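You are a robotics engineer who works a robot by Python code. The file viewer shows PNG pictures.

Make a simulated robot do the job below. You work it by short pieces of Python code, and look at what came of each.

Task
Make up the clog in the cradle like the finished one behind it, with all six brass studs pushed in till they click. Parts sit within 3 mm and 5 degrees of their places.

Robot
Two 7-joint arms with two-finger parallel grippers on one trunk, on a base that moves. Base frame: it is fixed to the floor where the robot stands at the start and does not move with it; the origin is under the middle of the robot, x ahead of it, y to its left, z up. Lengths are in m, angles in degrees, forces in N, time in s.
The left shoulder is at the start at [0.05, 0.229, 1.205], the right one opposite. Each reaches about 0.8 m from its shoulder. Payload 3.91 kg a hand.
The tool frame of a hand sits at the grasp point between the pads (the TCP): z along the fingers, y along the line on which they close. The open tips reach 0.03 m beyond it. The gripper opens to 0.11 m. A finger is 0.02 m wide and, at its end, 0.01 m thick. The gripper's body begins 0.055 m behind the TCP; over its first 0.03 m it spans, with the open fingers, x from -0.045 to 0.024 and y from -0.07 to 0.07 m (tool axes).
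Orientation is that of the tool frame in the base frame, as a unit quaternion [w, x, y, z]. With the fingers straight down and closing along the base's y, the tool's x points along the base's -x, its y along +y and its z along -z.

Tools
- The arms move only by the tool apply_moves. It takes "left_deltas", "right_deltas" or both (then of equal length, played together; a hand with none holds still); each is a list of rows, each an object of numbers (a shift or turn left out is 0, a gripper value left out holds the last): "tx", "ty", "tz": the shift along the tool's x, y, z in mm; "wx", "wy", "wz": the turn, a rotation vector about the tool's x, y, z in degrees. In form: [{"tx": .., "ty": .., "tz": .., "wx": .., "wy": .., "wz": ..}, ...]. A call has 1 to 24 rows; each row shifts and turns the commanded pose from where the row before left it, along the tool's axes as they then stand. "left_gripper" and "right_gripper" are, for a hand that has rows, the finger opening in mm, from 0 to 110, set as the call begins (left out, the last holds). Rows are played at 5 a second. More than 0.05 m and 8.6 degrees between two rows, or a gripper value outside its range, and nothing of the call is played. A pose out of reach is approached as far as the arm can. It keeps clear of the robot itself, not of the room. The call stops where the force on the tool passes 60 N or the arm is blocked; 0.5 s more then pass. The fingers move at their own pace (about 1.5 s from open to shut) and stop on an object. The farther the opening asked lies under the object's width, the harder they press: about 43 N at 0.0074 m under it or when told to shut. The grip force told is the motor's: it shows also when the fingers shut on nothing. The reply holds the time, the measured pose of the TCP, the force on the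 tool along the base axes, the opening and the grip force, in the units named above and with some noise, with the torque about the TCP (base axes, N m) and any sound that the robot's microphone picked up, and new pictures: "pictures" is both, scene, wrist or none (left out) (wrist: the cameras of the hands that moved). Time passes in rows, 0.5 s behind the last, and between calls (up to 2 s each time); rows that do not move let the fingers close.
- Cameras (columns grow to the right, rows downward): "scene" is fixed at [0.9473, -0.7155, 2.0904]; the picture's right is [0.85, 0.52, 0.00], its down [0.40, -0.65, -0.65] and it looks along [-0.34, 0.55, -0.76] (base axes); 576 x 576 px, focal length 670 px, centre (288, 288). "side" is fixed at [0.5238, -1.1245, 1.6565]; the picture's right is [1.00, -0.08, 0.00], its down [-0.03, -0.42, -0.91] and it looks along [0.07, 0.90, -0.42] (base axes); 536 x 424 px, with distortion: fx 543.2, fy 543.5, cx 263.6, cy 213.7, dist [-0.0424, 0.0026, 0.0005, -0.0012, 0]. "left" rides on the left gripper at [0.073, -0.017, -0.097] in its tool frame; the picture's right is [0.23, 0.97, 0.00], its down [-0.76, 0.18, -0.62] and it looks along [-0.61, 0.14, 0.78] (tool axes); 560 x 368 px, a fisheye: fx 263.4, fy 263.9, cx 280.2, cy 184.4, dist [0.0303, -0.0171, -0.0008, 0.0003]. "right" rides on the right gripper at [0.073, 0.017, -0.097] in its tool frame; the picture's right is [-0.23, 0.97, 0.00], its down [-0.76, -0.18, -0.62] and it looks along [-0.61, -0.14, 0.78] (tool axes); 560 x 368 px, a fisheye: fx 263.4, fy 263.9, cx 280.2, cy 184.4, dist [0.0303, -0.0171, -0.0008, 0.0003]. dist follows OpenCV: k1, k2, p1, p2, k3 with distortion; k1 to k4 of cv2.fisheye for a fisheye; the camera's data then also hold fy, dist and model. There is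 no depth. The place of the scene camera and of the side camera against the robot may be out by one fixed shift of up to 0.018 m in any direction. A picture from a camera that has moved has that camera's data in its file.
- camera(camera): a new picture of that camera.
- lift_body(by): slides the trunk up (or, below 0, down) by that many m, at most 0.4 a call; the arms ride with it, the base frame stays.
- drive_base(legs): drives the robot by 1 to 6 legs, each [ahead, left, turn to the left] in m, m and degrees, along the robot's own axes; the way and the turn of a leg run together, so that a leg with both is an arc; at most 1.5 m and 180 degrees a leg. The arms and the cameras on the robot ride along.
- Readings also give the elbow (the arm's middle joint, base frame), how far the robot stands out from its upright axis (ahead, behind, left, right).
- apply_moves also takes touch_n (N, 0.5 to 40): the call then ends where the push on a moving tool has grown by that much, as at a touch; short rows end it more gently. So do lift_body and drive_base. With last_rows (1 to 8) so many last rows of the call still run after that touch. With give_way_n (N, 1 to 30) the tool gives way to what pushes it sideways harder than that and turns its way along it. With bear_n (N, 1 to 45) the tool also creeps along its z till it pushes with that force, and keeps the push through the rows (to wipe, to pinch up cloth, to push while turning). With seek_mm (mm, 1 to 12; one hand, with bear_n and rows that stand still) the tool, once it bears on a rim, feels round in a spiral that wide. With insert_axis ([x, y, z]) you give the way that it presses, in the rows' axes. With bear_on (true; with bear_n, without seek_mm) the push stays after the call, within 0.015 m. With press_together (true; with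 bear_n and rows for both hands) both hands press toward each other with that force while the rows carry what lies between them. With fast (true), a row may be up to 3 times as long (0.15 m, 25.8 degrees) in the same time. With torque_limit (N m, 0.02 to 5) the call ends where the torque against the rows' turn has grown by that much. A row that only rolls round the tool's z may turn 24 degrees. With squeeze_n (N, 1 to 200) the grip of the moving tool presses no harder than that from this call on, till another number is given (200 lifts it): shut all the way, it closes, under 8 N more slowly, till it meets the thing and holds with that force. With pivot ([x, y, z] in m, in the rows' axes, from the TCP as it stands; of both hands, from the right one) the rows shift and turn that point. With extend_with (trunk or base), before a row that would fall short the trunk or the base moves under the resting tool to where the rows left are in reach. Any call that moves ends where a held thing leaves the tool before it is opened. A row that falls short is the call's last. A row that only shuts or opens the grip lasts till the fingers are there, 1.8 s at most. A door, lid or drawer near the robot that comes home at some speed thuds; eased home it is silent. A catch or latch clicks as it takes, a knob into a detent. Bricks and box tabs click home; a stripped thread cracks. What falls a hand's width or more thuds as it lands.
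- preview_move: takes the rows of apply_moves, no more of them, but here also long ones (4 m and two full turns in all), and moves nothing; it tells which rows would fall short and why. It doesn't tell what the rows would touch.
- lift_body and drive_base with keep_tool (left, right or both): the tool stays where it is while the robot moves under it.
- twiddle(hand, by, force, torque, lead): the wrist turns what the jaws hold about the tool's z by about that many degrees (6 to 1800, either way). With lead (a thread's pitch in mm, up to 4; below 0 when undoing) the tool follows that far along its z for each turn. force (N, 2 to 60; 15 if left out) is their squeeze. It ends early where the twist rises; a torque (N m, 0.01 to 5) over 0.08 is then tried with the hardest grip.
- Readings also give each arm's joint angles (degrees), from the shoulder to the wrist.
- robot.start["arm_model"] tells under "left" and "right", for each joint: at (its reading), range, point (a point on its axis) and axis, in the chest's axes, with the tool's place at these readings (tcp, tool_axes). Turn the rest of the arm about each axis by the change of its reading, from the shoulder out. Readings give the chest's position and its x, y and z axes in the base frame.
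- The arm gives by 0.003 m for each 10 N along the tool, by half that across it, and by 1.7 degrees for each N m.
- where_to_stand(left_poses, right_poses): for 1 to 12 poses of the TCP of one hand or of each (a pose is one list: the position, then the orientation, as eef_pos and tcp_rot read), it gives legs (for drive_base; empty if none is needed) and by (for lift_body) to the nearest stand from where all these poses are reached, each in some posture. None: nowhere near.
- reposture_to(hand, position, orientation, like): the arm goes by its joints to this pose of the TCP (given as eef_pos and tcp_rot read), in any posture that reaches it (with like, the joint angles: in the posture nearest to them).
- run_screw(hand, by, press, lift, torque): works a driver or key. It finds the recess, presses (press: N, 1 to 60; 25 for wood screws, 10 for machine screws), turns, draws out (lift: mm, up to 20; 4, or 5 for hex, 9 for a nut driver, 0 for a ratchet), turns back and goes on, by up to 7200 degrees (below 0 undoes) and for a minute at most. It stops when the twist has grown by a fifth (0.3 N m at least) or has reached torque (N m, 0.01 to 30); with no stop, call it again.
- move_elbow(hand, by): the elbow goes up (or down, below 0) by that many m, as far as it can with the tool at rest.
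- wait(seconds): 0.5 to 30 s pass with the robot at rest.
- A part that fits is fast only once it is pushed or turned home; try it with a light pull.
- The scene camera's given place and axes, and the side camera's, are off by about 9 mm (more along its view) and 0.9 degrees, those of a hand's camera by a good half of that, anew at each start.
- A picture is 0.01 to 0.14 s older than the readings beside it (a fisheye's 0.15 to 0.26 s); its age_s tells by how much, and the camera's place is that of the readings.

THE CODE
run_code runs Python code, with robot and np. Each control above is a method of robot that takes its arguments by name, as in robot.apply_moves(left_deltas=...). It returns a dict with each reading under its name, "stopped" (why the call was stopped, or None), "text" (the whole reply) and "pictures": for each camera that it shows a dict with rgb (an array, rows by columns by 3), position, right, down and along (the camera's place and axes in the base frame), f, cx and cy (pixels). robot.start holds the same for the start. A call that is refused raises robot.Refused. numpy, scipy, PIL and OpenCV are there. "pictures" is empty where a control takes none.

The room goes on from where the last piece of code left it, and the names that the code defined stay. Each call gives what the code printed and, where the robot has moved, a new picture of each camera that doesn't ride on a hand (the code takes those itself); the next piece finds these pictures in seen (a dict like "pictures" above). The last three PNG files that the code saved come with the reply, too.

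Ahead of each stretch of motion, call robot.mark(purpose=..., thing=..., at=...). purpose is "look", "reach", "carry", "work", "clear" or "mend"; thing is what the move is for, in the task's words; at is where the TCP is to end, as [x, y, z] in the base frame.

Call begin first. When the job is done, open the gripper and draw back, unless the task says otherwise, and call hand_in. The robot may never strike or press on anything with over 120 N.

Request:
begin()

```text
The code runs in /workdir/runs/start0.
clock: 0.0
left_eef_pos: [0.3051, 0.1789, 1.2602]
left_tcp_rot: [0.0, 0.001, 1.0, -0.001]
left_force: [0.6, 0.3, -0.2]
left_torque: [-0.01, 0.0, -0.03]
left_opening: 0.1102
left_finger_force: 0.1
left_joint angles: [117.8, 47.0, -70.8, 116.4, -52.4, 114.0, -99.0]
left_elbow: [0.2474, 0.4437, 1.3167]
right_eef_pos: [0.2766, -0.3656, 1.1931]
right_tcp_rot: [0.001, 0.0, 1.0, 0.0]
right_force: [-0.3, -0.3, 0.1]
right_torque: [0.0, 0.0, 0.01]
right_opening: 0.1099
right_finger_force: 0.0
right_joint angles: [23.0, 116.7, 1.3, 124.7, -54.8, 95.7, -148.7]
right_elbow: [0.0146, -0.5041, 1.3387]
trunk travel left (down, up): [-0.425, 0.078]
robot x, y, heading: [0.0012, -0.0003, 0.0]
stands out: [0.349, 0.295, 0.509, 0.579]
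chest position: [0.0011, -0.0012, 1.206]
chest axes: [[1.0, 0.0, 0.0], [0.0, 1.0, 0.0], [0.0, 0.0, 1.0]]
at 0 s; pictures: scene, side
```

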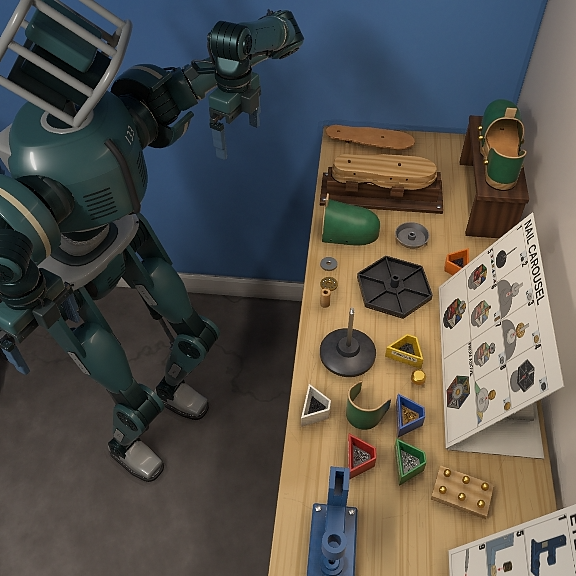

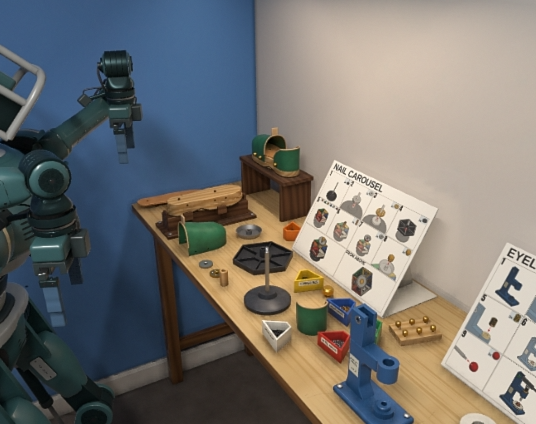

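```python
import numpy as np, cv2
from PIL import Image
print(robot.start.keys())
for k,v in robot.start.items():
    if k not in('pictures',): print(k, v)
for k,p in robot.start['pictures'].items():
    print(k,{a:b for a,b in p.items() if a!='rgb'})
sc=robot.start['pictures']['scene']['rgb']; sd=robot.start['pictures']['side']['rgb']
def crop(rgb,x0,y0,x1,y1,s,name):
    im=Image.fromarray(np.asarray(rgb,dtype=np.uint8)[y0:y1,x0:x1]).resize(((x1-x0)*s,(y1-y0)*s),Image.LANCZOS); im.save(name)
crop(sc,310,85,550,265,5,'a.png')
crop(sd,140,110,330,270,6,'b.png')
crop(sc,290,340,520,530,5,'c.png')
```

```text
dict_keys(['stopped', 'text', 'clock', 'left_eef_pos', 'left_tcp_rot', 'left_force', 'left_torque', 'left_opening', 'left_finger_force', 'left_joint angles', 'left_elbow', 'right_eef_pos', 'right_tcp_rot', 'right_force', 'right_torque', 'right_opening', 'right_finger_force', 'right_joint angles', 'right_elbow', 'trunk travel left (down, up)', 'robot x, y, heading', 'stands out', 'chest position', 'chest axes', 'pictures', 'arm_model'])
stopped None
text clock: 0.0
left_eef_pos: [0.3051, 0.1789, 1.2602]
left_tcp_rot: [0.0, 0.001, 1.0, -0.001]
left_force: [0.6, 0.3, -0.2]
left_torque: [-0.01, 0.0, -0.03]
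left_opening: 0.1102
left_finger_force: 0.1
left_joint angles: [117.8, 47.0, -70.8, 116.4, -52.4, 114.0, -99.0]
left_elbow: [0.2474, 0.4437, 1.3167]
right_eef_pos: [0.2766, -0.3656, 1.1931]
right_tcp_rot: [0.001, 0.0, 1.0, 0.0]
right_force: [-0.3, -0.3, 0.1]
right_torque: [0.0, 0.0, 0.01]
right_opening: 0.1099
right_finger_force: 0.0
right_joint angles: [23.0, 116.7, 1.3, 124.7, -54.8, 95.7, -148.7]
right_elbow: [0.0146, -0.5041, 1.3387]
trunk travel left (down, up): [-0.425, 0.078]
robot x, y, heading: [0.0012, -0.0003, 0.0]
stands out: [0.349, 0.295, 0.509, 0.579]
chest position: [0.0011, -0.0012, 1.206]
chest axes: [[1.0, 0.0, 0.0], [0.0, 1.0, 0.0], [0.0, 0.0, 1.0]]
clock 0.0
left_eef_pos [0.3051, 0.1789, 1.2602]
left_tcp_rot [0.0, 0.001, 1.0, -0.001]
left_force [0.6, 0.3, -0.2]
left_torque [-0.01, 0.0, -0.03]
left_opening 0.1102
left_finger_force 0.1
left_joint angles [117.8, 47.0, -70.8, 116.4, -52.4, 114.0, -99.0]
left_elbow [0.2474, 0.4437, 1.3167]
right_eef_pos [0.2766, -0.3656, 1.1931]
right_tcp_rot [0.001, 0.0, 1.0, 0.0]
right_force [-0.3, -0.3, 0.1]
right_torque [0.0, 0.0, 0.01]
right_opening 0.1099
right_finger_force 0.0
right_joint angles [23.0, 116.7, 1.3, 124.7, -54.8, 95.7, -148.7]
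right_elbow [0.0146, -0.5041, 1.3387]
trunk travel left (down, up) [-0.425, 0.078]
robot x, y, heading [0.0012, -0.0003, 0.0]
stands out [0.349, 0.295, 0.509, 0.579]
chest position [0.0011, -0.0012, 1.206]
chest axes [[1.0, 0.0, 0.0], [0.0, 1.0, 0.0], [0.0, 0.0, 1.0]]
arm_model {'left': {'at': [117.82, 46.98, -70.77, 116.38, -52.37, 113.97, -99.02], 'range': [[-66.0, 170.0], [-23.0, 147.0], [-147.0, 147.0], [2.0, 144.0], [-164.0, 164.0], [-115.0, 115.0], [-172.0, 172.0]], 'point': [[0.05, 0.1646, 0.0], [0.05, 0.229, 0.0], [0.1061, 0.297, 0.0296], [0.2462, 0.4428, 0.111], [0.2746, 0.3635, 0.1613], [0.3034, 0.1795, 0.2445], [0.3035, 0.1794, 0.1895]], 'axis': [[0.0, -1.0, 0.0], [-0.4666, 0.0, 0.8845], [-0.6034, -0.7311, -0.3184], [0.6535, -0.2247, -0.7228], [-0.1412, 0.902, -0.408], [0.9879, 0.1549, 0.0005], [-0.0008, 0.0018, 1.0]], 'slides': [False, False, False, False, False, False, False], 'tcp': [0.3036, 0.1792, 0.0545], 'tool_axes': [[-1.0, 0.002, -0.0008], [0.002, 1.0, -0.0018], [0.0008, -0.0018, -1.0]]}, 'right': {'at': [22.97, 116.69, 1.26, 124.73, -54.84, 95.74, -148.68], 'range': [[-66.0, 170.0], [-23.0, 147.0], [-147.0, 147.0], [2.0, 144.0], [-164.0, 164.0], [-115.0, 115.0], [-172.0, 172.0]], 'point': [[0.05, -0.1646, 0.0], [0.05, -0.229, 0.0], [0.0337, -0.3121, 0.0385], [0.0139, -0.5058, 0.1364], [0.103, -0.4707, 0.1574], [0.2764, -0.3652, 0.1778], [0.2764, -0.3652, 0.1228]], 'axis': [[0.0, -1.0, 0.0], [-0.9207, 0.0, -0.3903], [-0.1753, -0.8934, 0.4135], [-0.3689, 0.4491, 0.8138], [0.85, 0.5172, 0.0999], [-0.5198, 0.8543, 0.0006], [-0.0005, 0.0004, -1.0]], 'slides': [False, False, False, False, False, False, False], 'tcp': [0.2764, -0.3651, -0.0122], 'tool_axes': [[-1.0, 0.0, 0.0005], [0.0, 1.0, 0.0004], [-0.0005, 0.0004, -1.0]]}}
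scene {'position': array([ 0.9473, -0.7155,  2.0904]), 'right': array([0.8535, 0.5211, 0.    ]), 'down': array([ 0.3981, -0.652 , -0.6453]), 'along': array([-0.3363,  0.5508, -0.7639]), 'f': 670.3, 'cx': 288.0, 'cy': 288.0, 'age_s': 0.098}
right {'position': array([ 0.205 , -0.3478,  1.2902]), 'right': array([0.2281, 0.9736, 0.    ]), 'down': array([ 0.7621, -0.1786,  0.6224]), 'along': array([ 0.606 , -0.1419, -0.7827]), 'f': 263.4, 'cx': 280.2, 'cy': 184.4, 'fy': 263.9, 'dist': array([ 0.0303, -0.0171, -0.0008,  0.0003]), 'model': 'fisheye', 'age_s': 0.179}
left {'position': array([0.2316, 0.1628, 1.3563]), 'right': array([-0.2245,  0.9745, -0.0032]), 'down': array([0.761 , 0.1773, 0.624 ]), 'along': array([ 0.6086,  0.1377, -0.7814]), 'f': 263.4, 'cx': 280.2, 'cy': 184.4, 'fy': 263.9, 'dist': array([ 0.0303, -0.0171, -0.0008,  0.0003]), 'model': 'fisheye', 'age_s': 0.182}
side {'position': array([ 0.5238, -1.1245,  1.6565]), 'right': array([ 0.9969, -0.0781,  0.    ]), 'down': array([-0.0331, -0.4228, -0.9056]), 'along': array([ 0.0707,  0.9028, -0.4241]), 'f': 543.2, 'cx': 263.6, 'cy': 213.7, 'fy': 543.5, 'dist': array([-0.0424,  0.0026,  0.0005, -0.0012,  0.    ]), 'model': 'radial', 'age_s': 0.102}
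at 0 s; pictures: a.png, b.png, c.png
```

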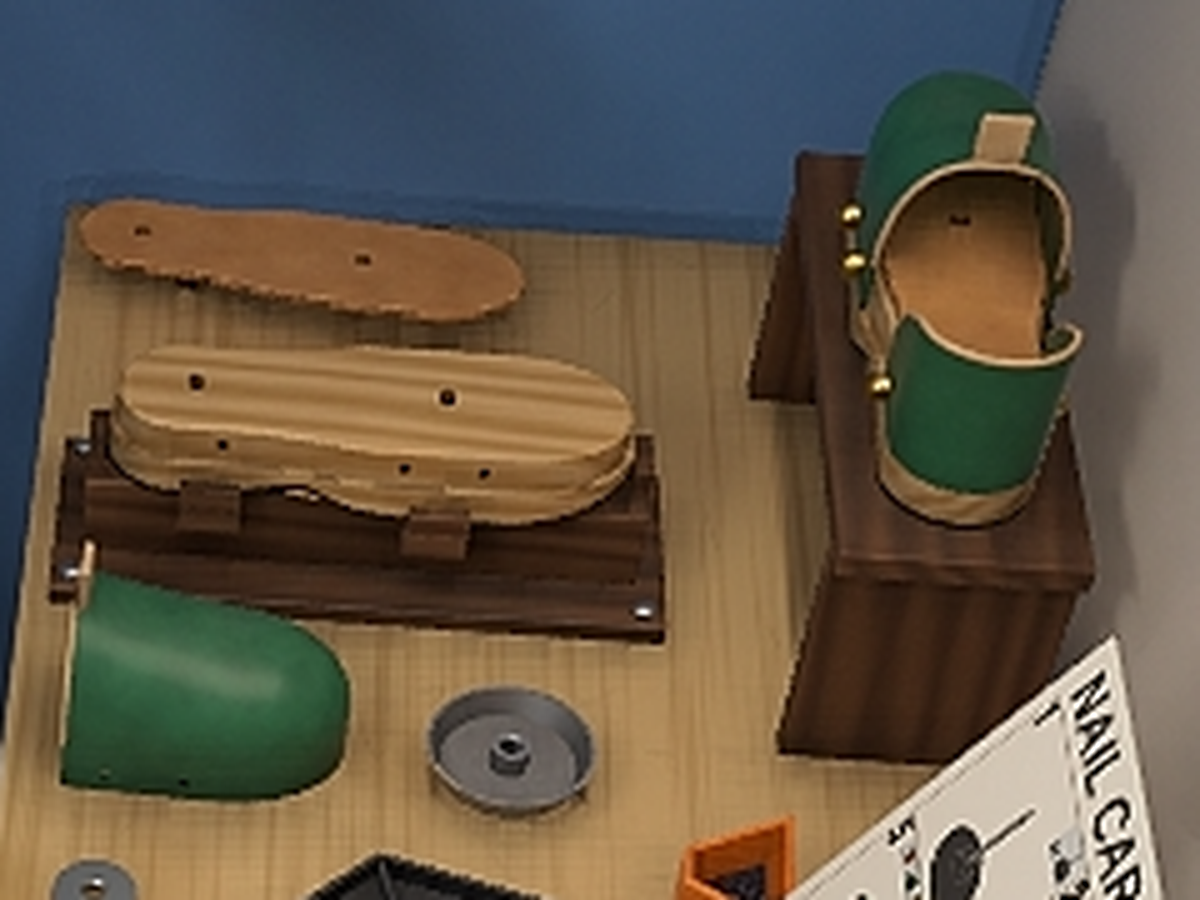

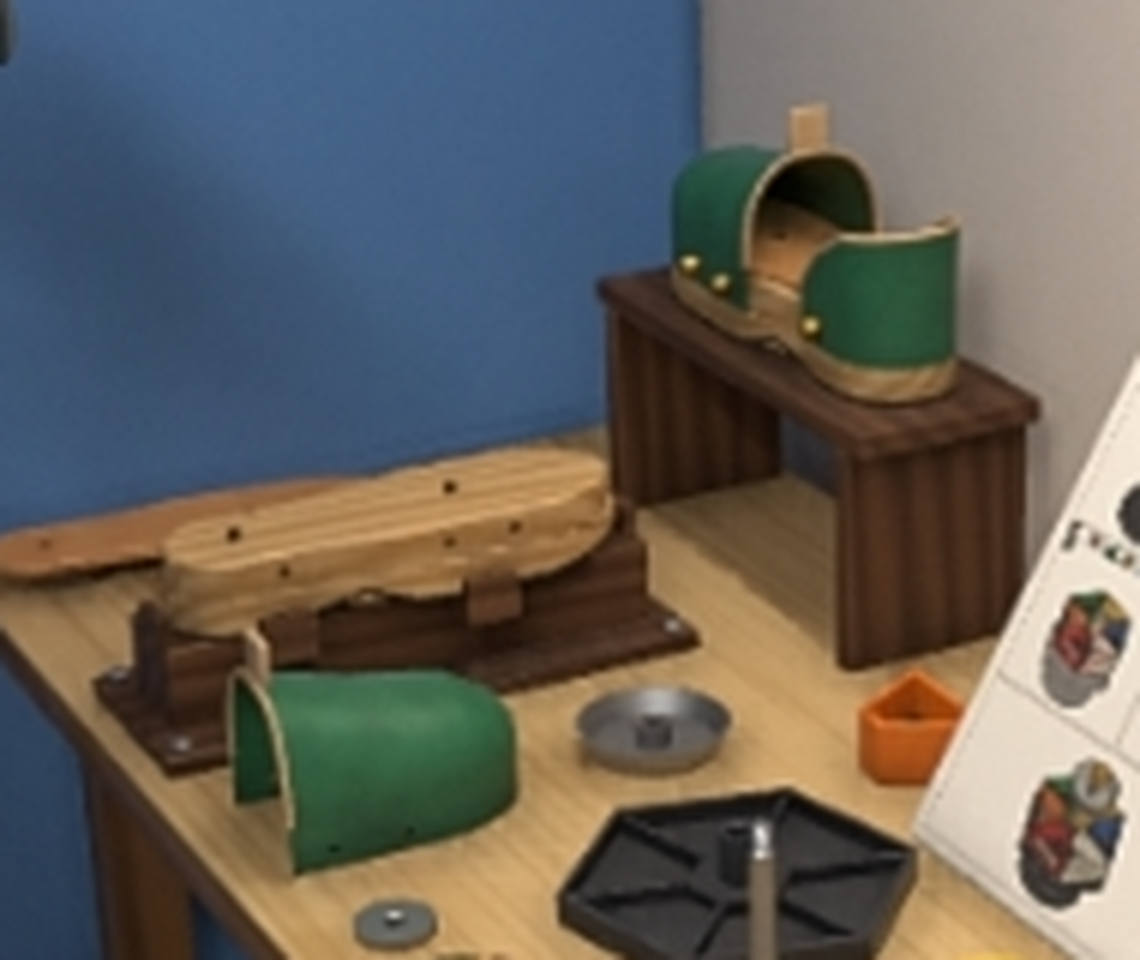

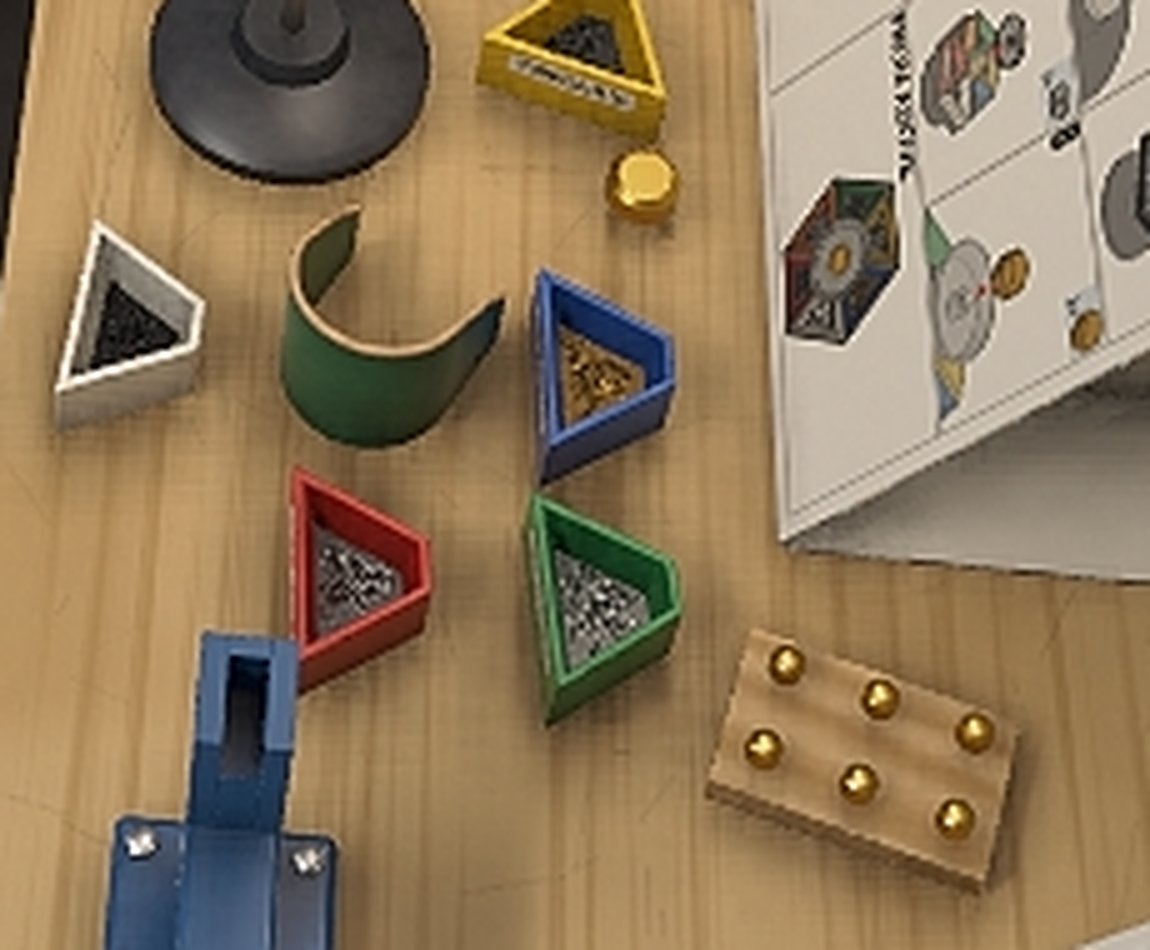

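```python
from scipy.spatial.transform import Rotation as Rot
np.set_printoptions(precision=4,suppress=True,linewidth=160)
def basis(p):
    M=np.array([p['right'],p['down'],p['along']],float).T
    u,s,vt=np.linalg.svd(M); return u@vt
def Kof(p): return np.array([[p['f'],0,p['cx']],[0,p.get('fy',p['f']),p['cy']],[0,0,1.]])
def ray(p,uv):
    uv=np.array(uv,float).reshape(1,1,2); K=Kof(p); m=p.get('model')
    if m=='fisheye':
        # own inversion (valid beyond 90 deg)
        x=(uv[0,0,0]-p['cx'])/p['f']; y=(uv[0,0,1]-p['cy'])/p['fy']; rd=np.hypot(x,y); k=p['dist']; th=rd
        for _ in range(20):
            fth=th*(1+k[0]*th**2+k[1]*th**4+k[2]*th**6+k[3]*th**8)-rd
            th-=fth/(1+3*k[0]*th**2+5*k[1]*th**4+7*k[2]*th**6+9*k[3]*th**8)
        d=np.array([np.sin(th)*x/max(rd,1e-9),np.sin(th)*y/max(rd,1e-9),np.cos(th)])
    elif m=='radial':
        n=cv2.undistortPoints(uv,K,np.array(p['dist'],float))[0,0]; d=np.array([n[0],n[1],1])
    else:
        d=np.array([(uv[0,0,0]-p['cx'])/p['f'],(uv[0,0,1]-p['cy'])/p['f'],1])
    d=basis(p)@d; return np.array(p['position'],float), d/np.linalg.norm(d)
def proj(p,X):
    X=np.atleast_2d(np.array(X,float)); c=(X-np.array(p['position']))@basis(p); m=p.get('model')
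    if m=='fisheye':
        r=np.hypot(c[:,0],c[:,1]); th=np.arctan2(r,c[:,2]); k=p['dist']
        rd=th*(1+k[0]*th**2+k[1]*th**4+k[2]*th**6+k[3]*th**8)
        o=np.c_[p['f']*rd*c[:,0]/np.maximum(r,1e-9)+p['cx'],p['fy']*rd*c[:,1]/np.maximum(r,1e-9)+p['cy']]
    elif m=='radial':
        o=cv2.projectPoints(c,np.zeros(3),np.zeros(3),Kof(p),np.array(p['dist'],float))[0][:,0]
    else:
        o=np.c_[p['f']*c[:,0]/c[:,2]+p['cx'],p['f']*c[:,1]/c[:,2]+p['cy']]
    return o if len(o)>1 else o[0]
def tri(*obs):
    A=np.zeros((3,3));b=np.zeros(3);rs=[]
    for p,uv in obs:
        o,d=ray(p,uv); P=np.eye(3)-np.outer(d,d); A+=P;b+=P@o; rs.append((o,P))
    X=np.linalg.solve(A,b); return X,[round(float(np.linalg.norm(P@(X-o)))*1000,1) for o,P in rs]
def onz(p,uv,z):
    o,d=ray(p,uv); return o+d*(z-o[2])/d[2]
S0=robot.start['pictures']['scene']; D0=robot.start['pictures']['side']; L0=robot.start['pictures']['left']; R0=robot.start['pictures']['right']
crop(L0['rgb'],0,0,560,368,2,'a.png'); crop(R0['rgb'],0,0,560,368,2,'b.png')
def A(u,v): return (310+u/5-.5,85+v/5-.5)
def B(u,v): return (140+u/6-.5,110+v/6-.5)
pts={'sole hole heel':((197,382),(234,535)),'sole hole toe':((447,397),(449,487)),'side1':((222,444),(284,571)),'side2':((404,468),(450,541)),'side3':((484,473),(514,527)),
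'screwNL':((70,573),(180,744)),'screwNR':((643,610),(673,625)),'screwFL':((82,447),(117,676)),'insole heel':((142,231),(45,543)),'upper h1':((105,775),(334,849)),'upper h2':((184,782),(409,831)),'stud a':((851,214),(690,263)),'stud b':((853,260),(720,283)),'stud c':((880,384),(812,325)),'tabtopL':((983,116),(792,108)),'tabtopR':((1034,116),(828,103)),'benchfoot':((779,750),(840,668))}
for k,(a,b) in pts.items(): print(k,*tri((S0,A(*a)),(D0,B(*b))))
```

```text
sole hole heel [0.3592 0.5733 0.9346] [12.9, 12.9]
sole hole toe [0.4792 0.6292 0.9364] [13.0, 13.0]
side1 [0.3877 0.5494 0.9219] [12.6, 12.6]
side2 [0.4795 0.5796 0.9239] [12.9, 12.9]
side3 [0.5162 0.6    0.9222] [12.6, 12.6]
screwNL [0.3285 0.497  0.8428] [12.7, 12.7]
screwNR [0.6077 0.6318 0.8425] [13.6, 13.6]
screwFL [0.2835 0.5924 0.8412] [14.4, 14.4]
insole heel [0.221  0.7778 0.8469] [15.2, 15.2]
upper h1 [0.4175 0.3756 0.8396] [12.1, 12.1]
upper h2 [0.4557 0.3911 0.8406] [12.7, 12.7]
stud a [0.6292 0.778  1.018 ] [12.7, 12.7]
stud b [0.6445 0.7417 1.0175] [13.3, 13.3]
stud c [0.6921 0.6504 1.0214] [12.3, 12.3]
tabtopL [0.688  0.7334 1.1267] [11.8, 11.8]
tabtopR [0.7098 0.7457 1.1264] [12.7, 12.7]
benchfoot [0.7051 0.5851 0.8307] [10.5, 10.5]
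at 0 s; pictures: a.png, b.png
```

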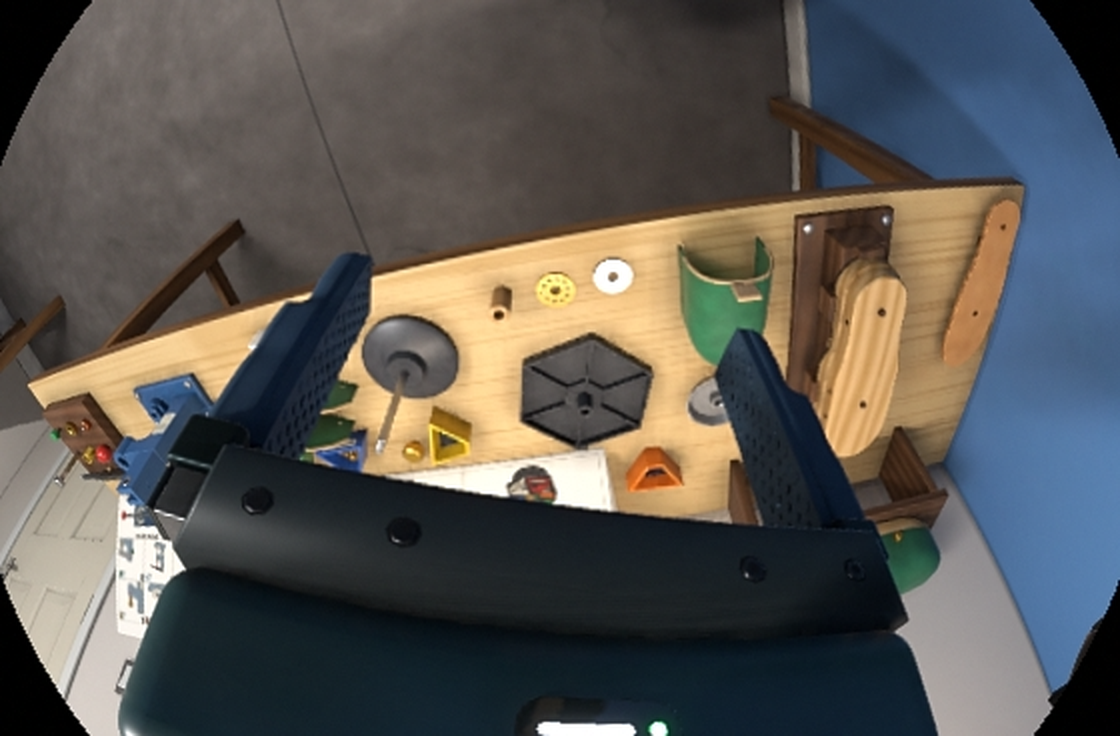

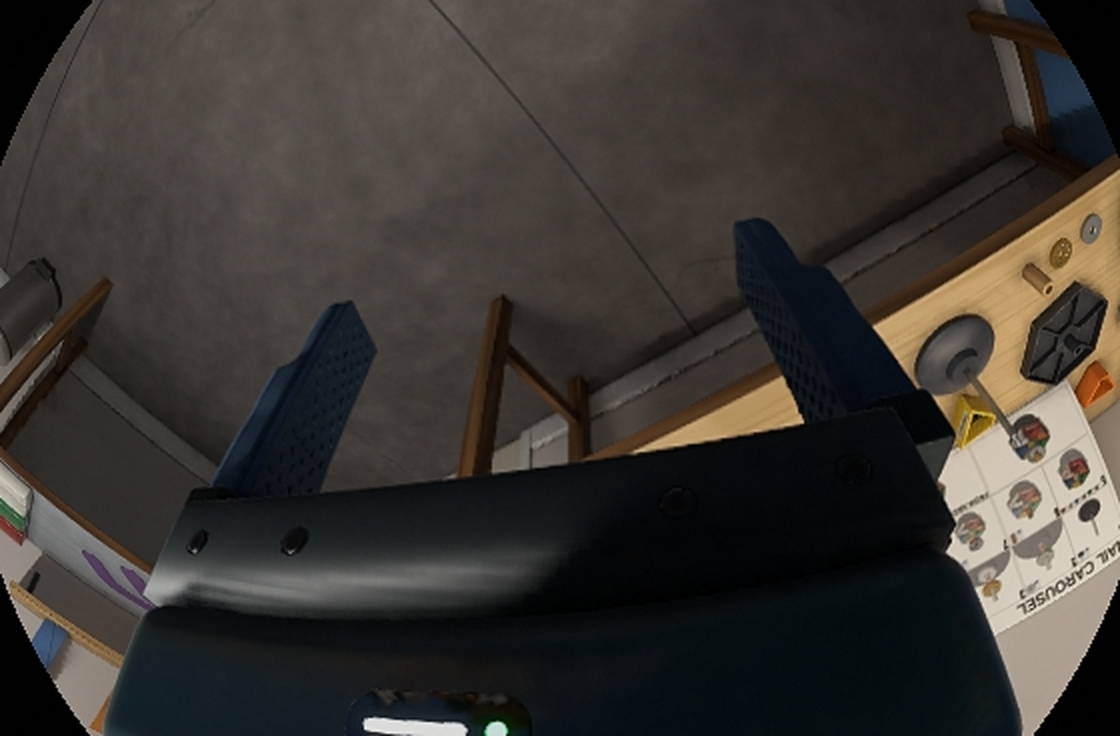

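```python
def snap(cam,n=1):
    ps=[robot.camera(camera=cam)['pictures'][cam] for i in range(n)]
    p=dict(ps[-1]); p['rgb']=np.mean([np.asarray(q['rgb'],float) for q in ps],0).round().astype(np.uint8)
    p['position']=np.mean([q['position'] for q in ps],0)
    for k in('right','down','along'): p[k]=np.mean([q[k] for q in ps],0)
    return p
r=robot.camera(camera='left'); print(r['text']); print(r.keys())
S1=snap('scene',6); D1=snap('side',6); L1=snap('left',6); R1=snap('right',4)
def zoom(p,x0,y0,x1,y1,s,name,grid=10,pts=None,gam=1.0):
    rgb=np.asarray(p['rgb'] if isinstance(p,dict) else p,dtype=np.uint8)
    if gam!=1: rgb=(255*(rgb/255.)**gam).astype(np.uint8)
    im=np.array(Image.fromarray(rgb[y0:y1,x0:x1]).resize(((x1-x0)*s,(y1-y0)*s),Image.BICUBIC))
    if grid:
        for x in range((x0//grid+1)*grid,x1,grid):
            X=int((x-x0+.5)*s); cv2.line(im,(X,0),(X,8),(255,255,0),1); cv2.putText(im,str(x),(X-12,20),0,0.38,(255,255,0),1)
        for y in range((y0//grid+1)*grid,y1,grid):
            Y=int((y-y0+.5)*s); cv2.line(im,(0,Y),(8,Y),(255,255,0),1); cv2.putText(im,str(y),(10,Y+4),0,0.38,(255,255,0),1)
    if pts is not None:
        for q in np.atleast_2d(pts): cv2.circle(im,(int((q[0]-x0+.5)*s),int((q[1]-y0+.5)*s)),2,(255,0,255),-1)
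    Image.fromarray(im).save(name)
zoom(L1,320,80,530,260,6,'a.png')
zoom(S1,315,110,455,255,8,'b.png')
zoom(S1,460,90,545,200,10,'c.png')
```

```text
taken
dict_keys(['stopped', 'text', 'taken', 'pictures'])
at 0 s; pictures: a.png, b.png, c.png
```

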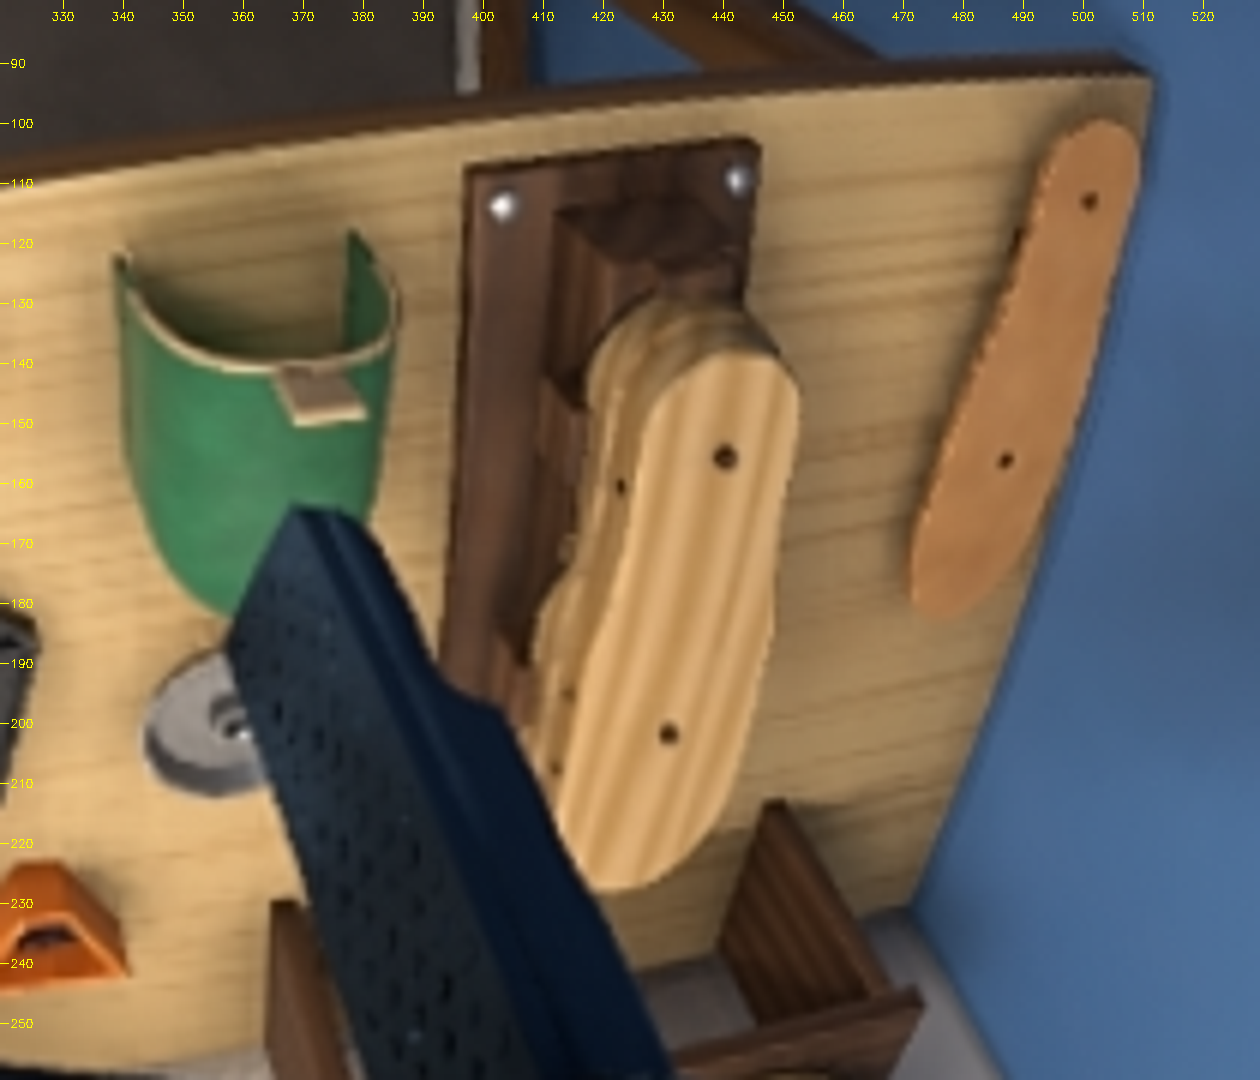

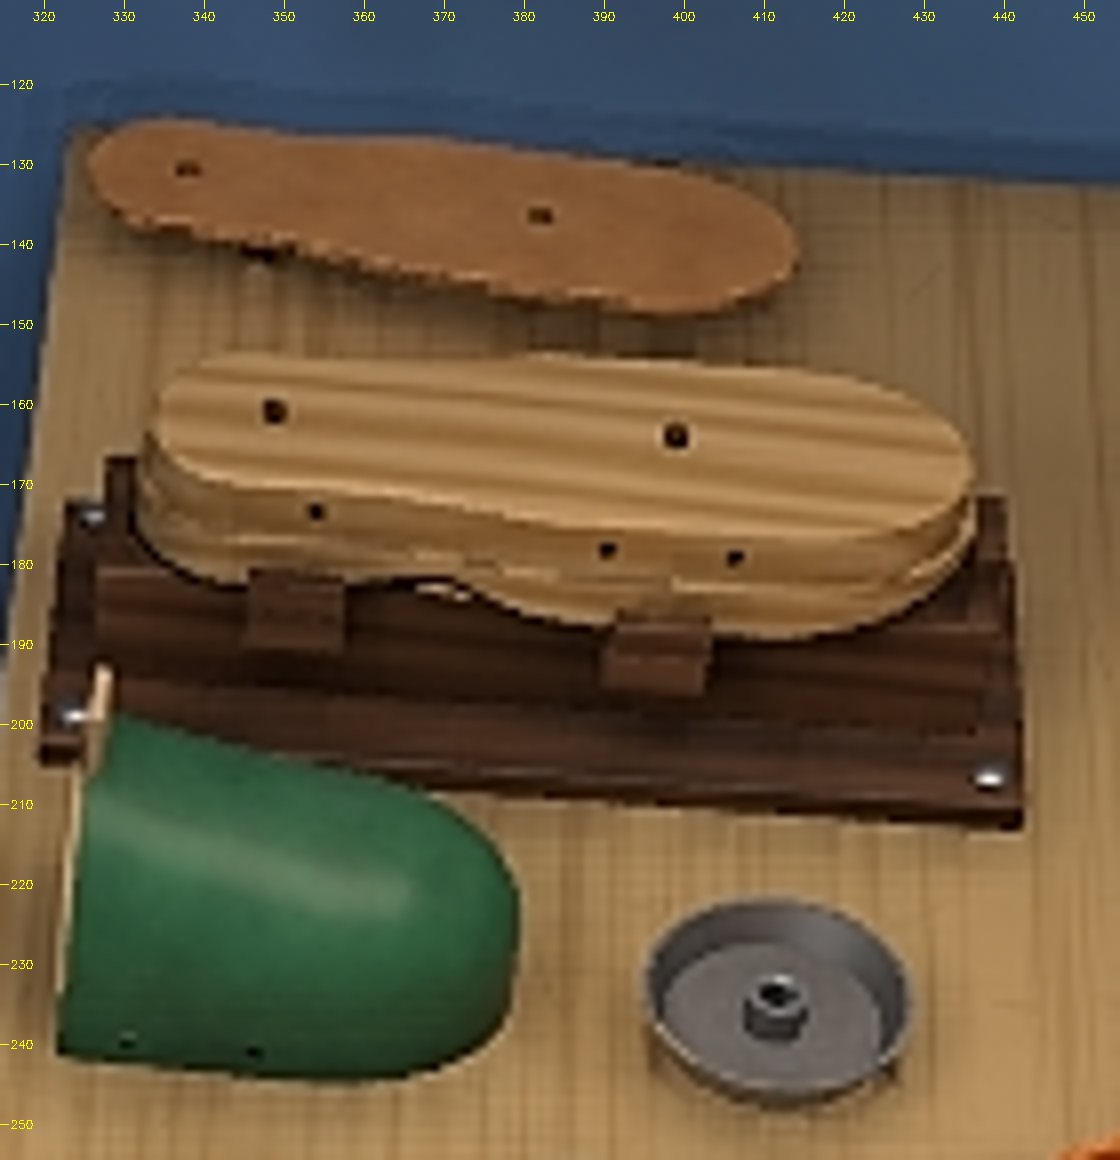

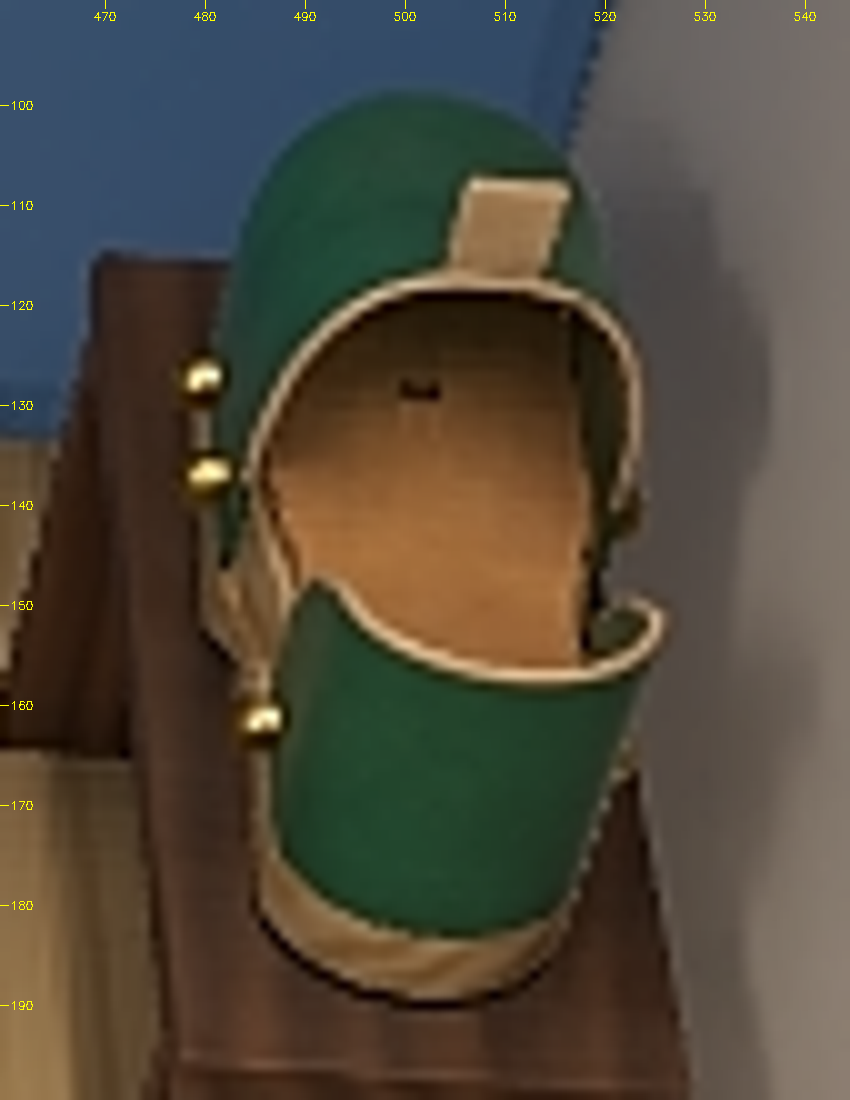

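```python
zoom(D1,130,170,270,300,8,'a.png')
zoom(D1,250,270,460,400,6,'b.png')
zoom(L1,10,110,330,260,4,'c.png')
```

```text
at 0 s; pictures: a.png, b.png, c.png
```

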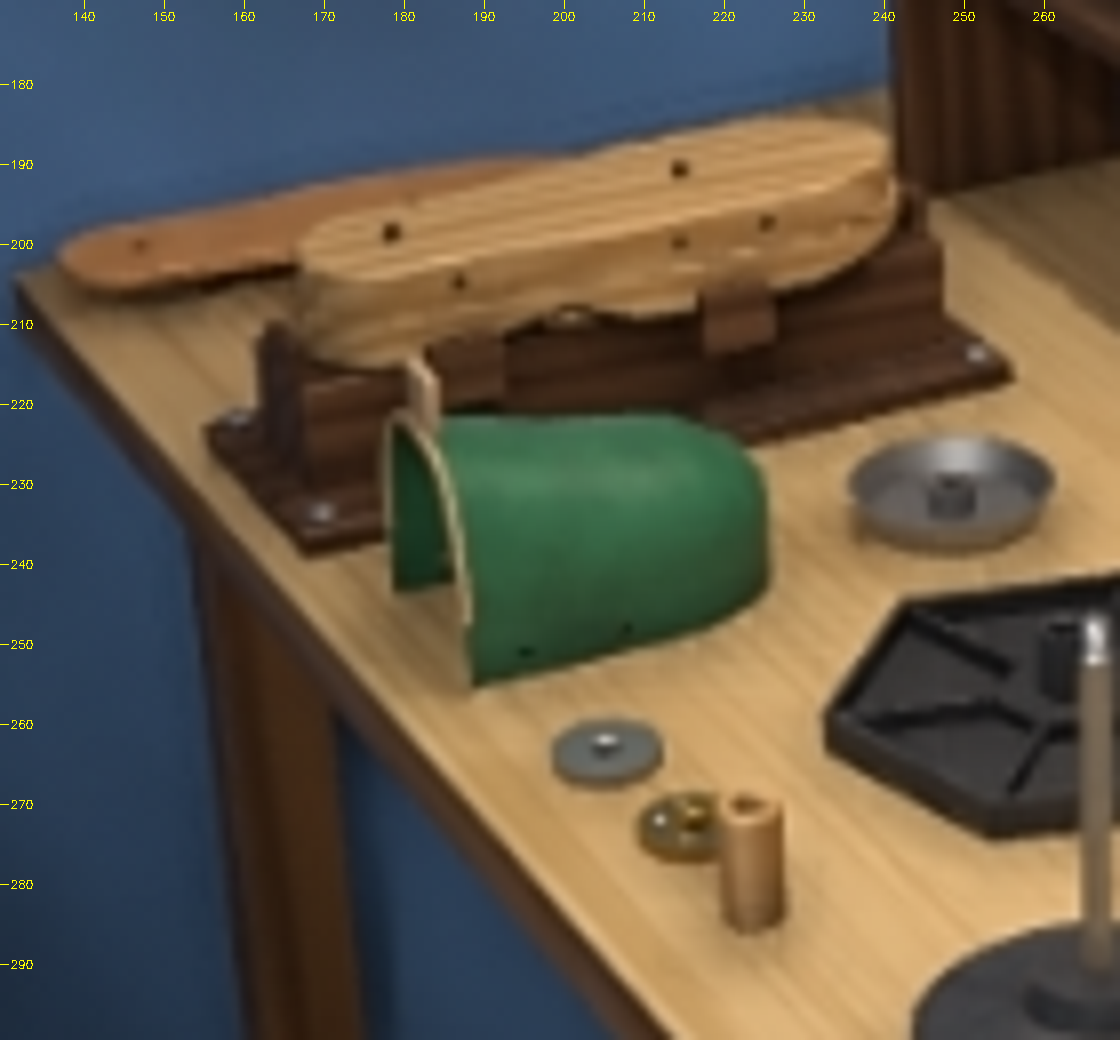

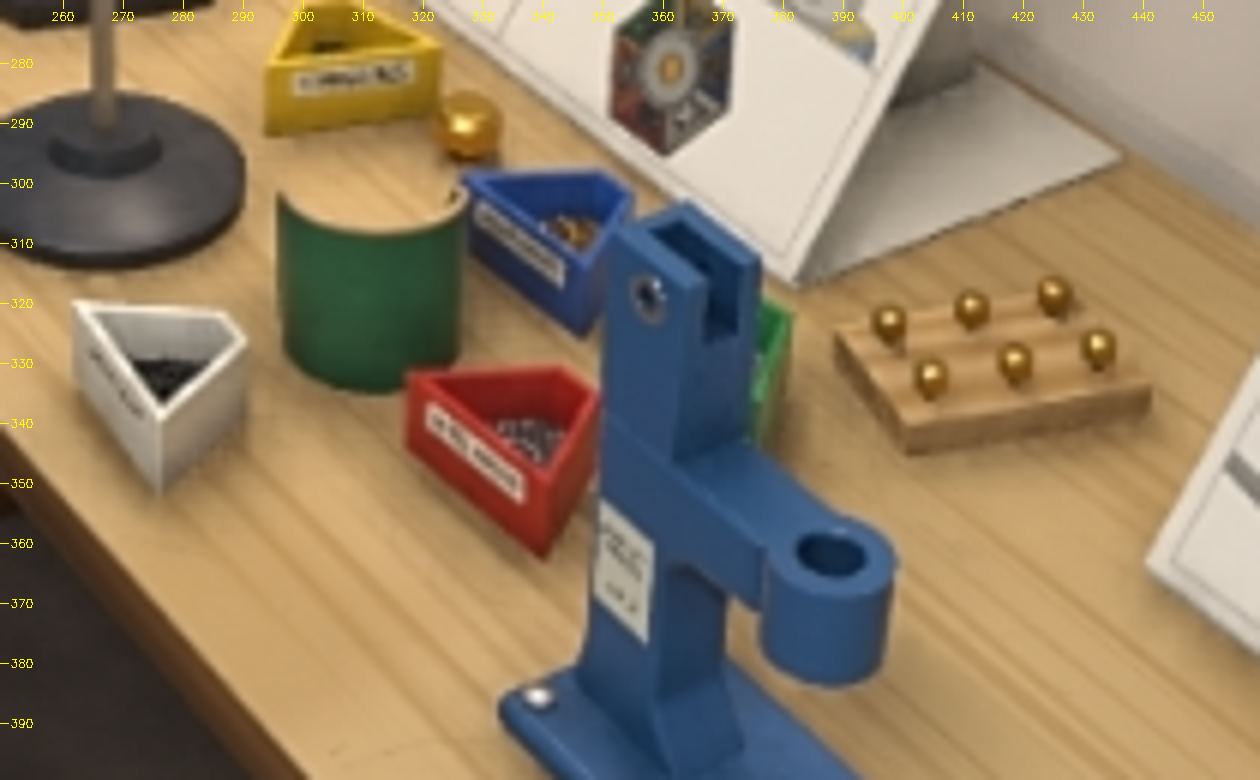

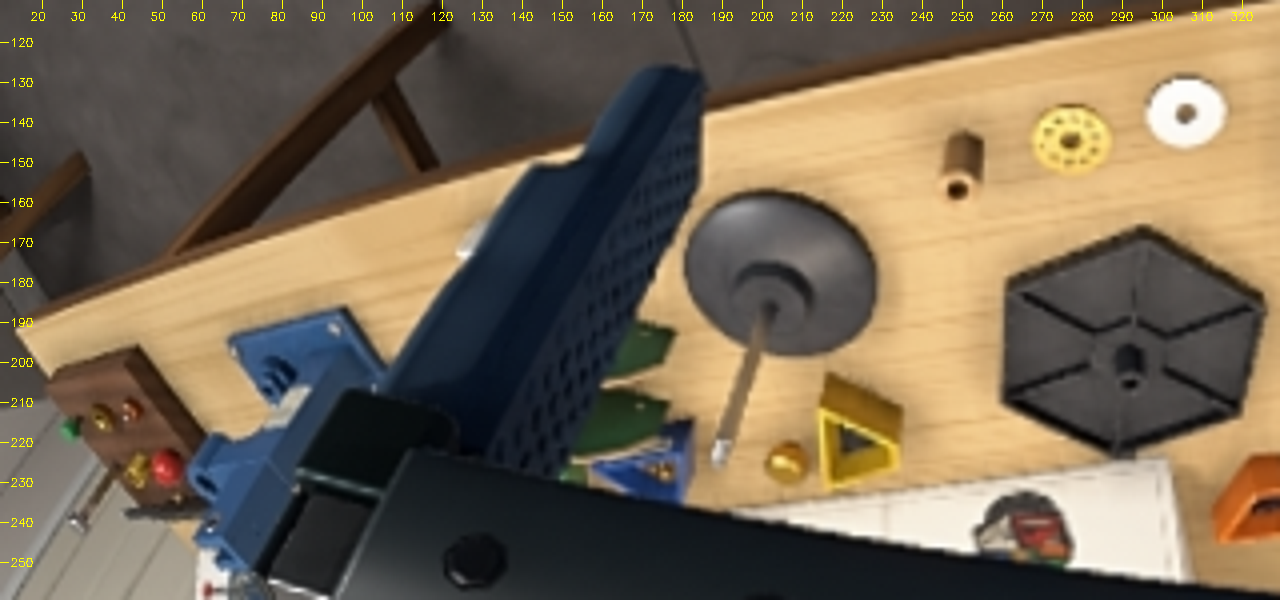

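```python
zoom(S1,295,240,480,400,6,'a.png')
zoom(S1,295,370,510,540,6,'b.png')
zoom(R1,440,80,560,230,7,'c.png')
```

```text
at 0 s; pictures: a.png, b.png, c.png
```

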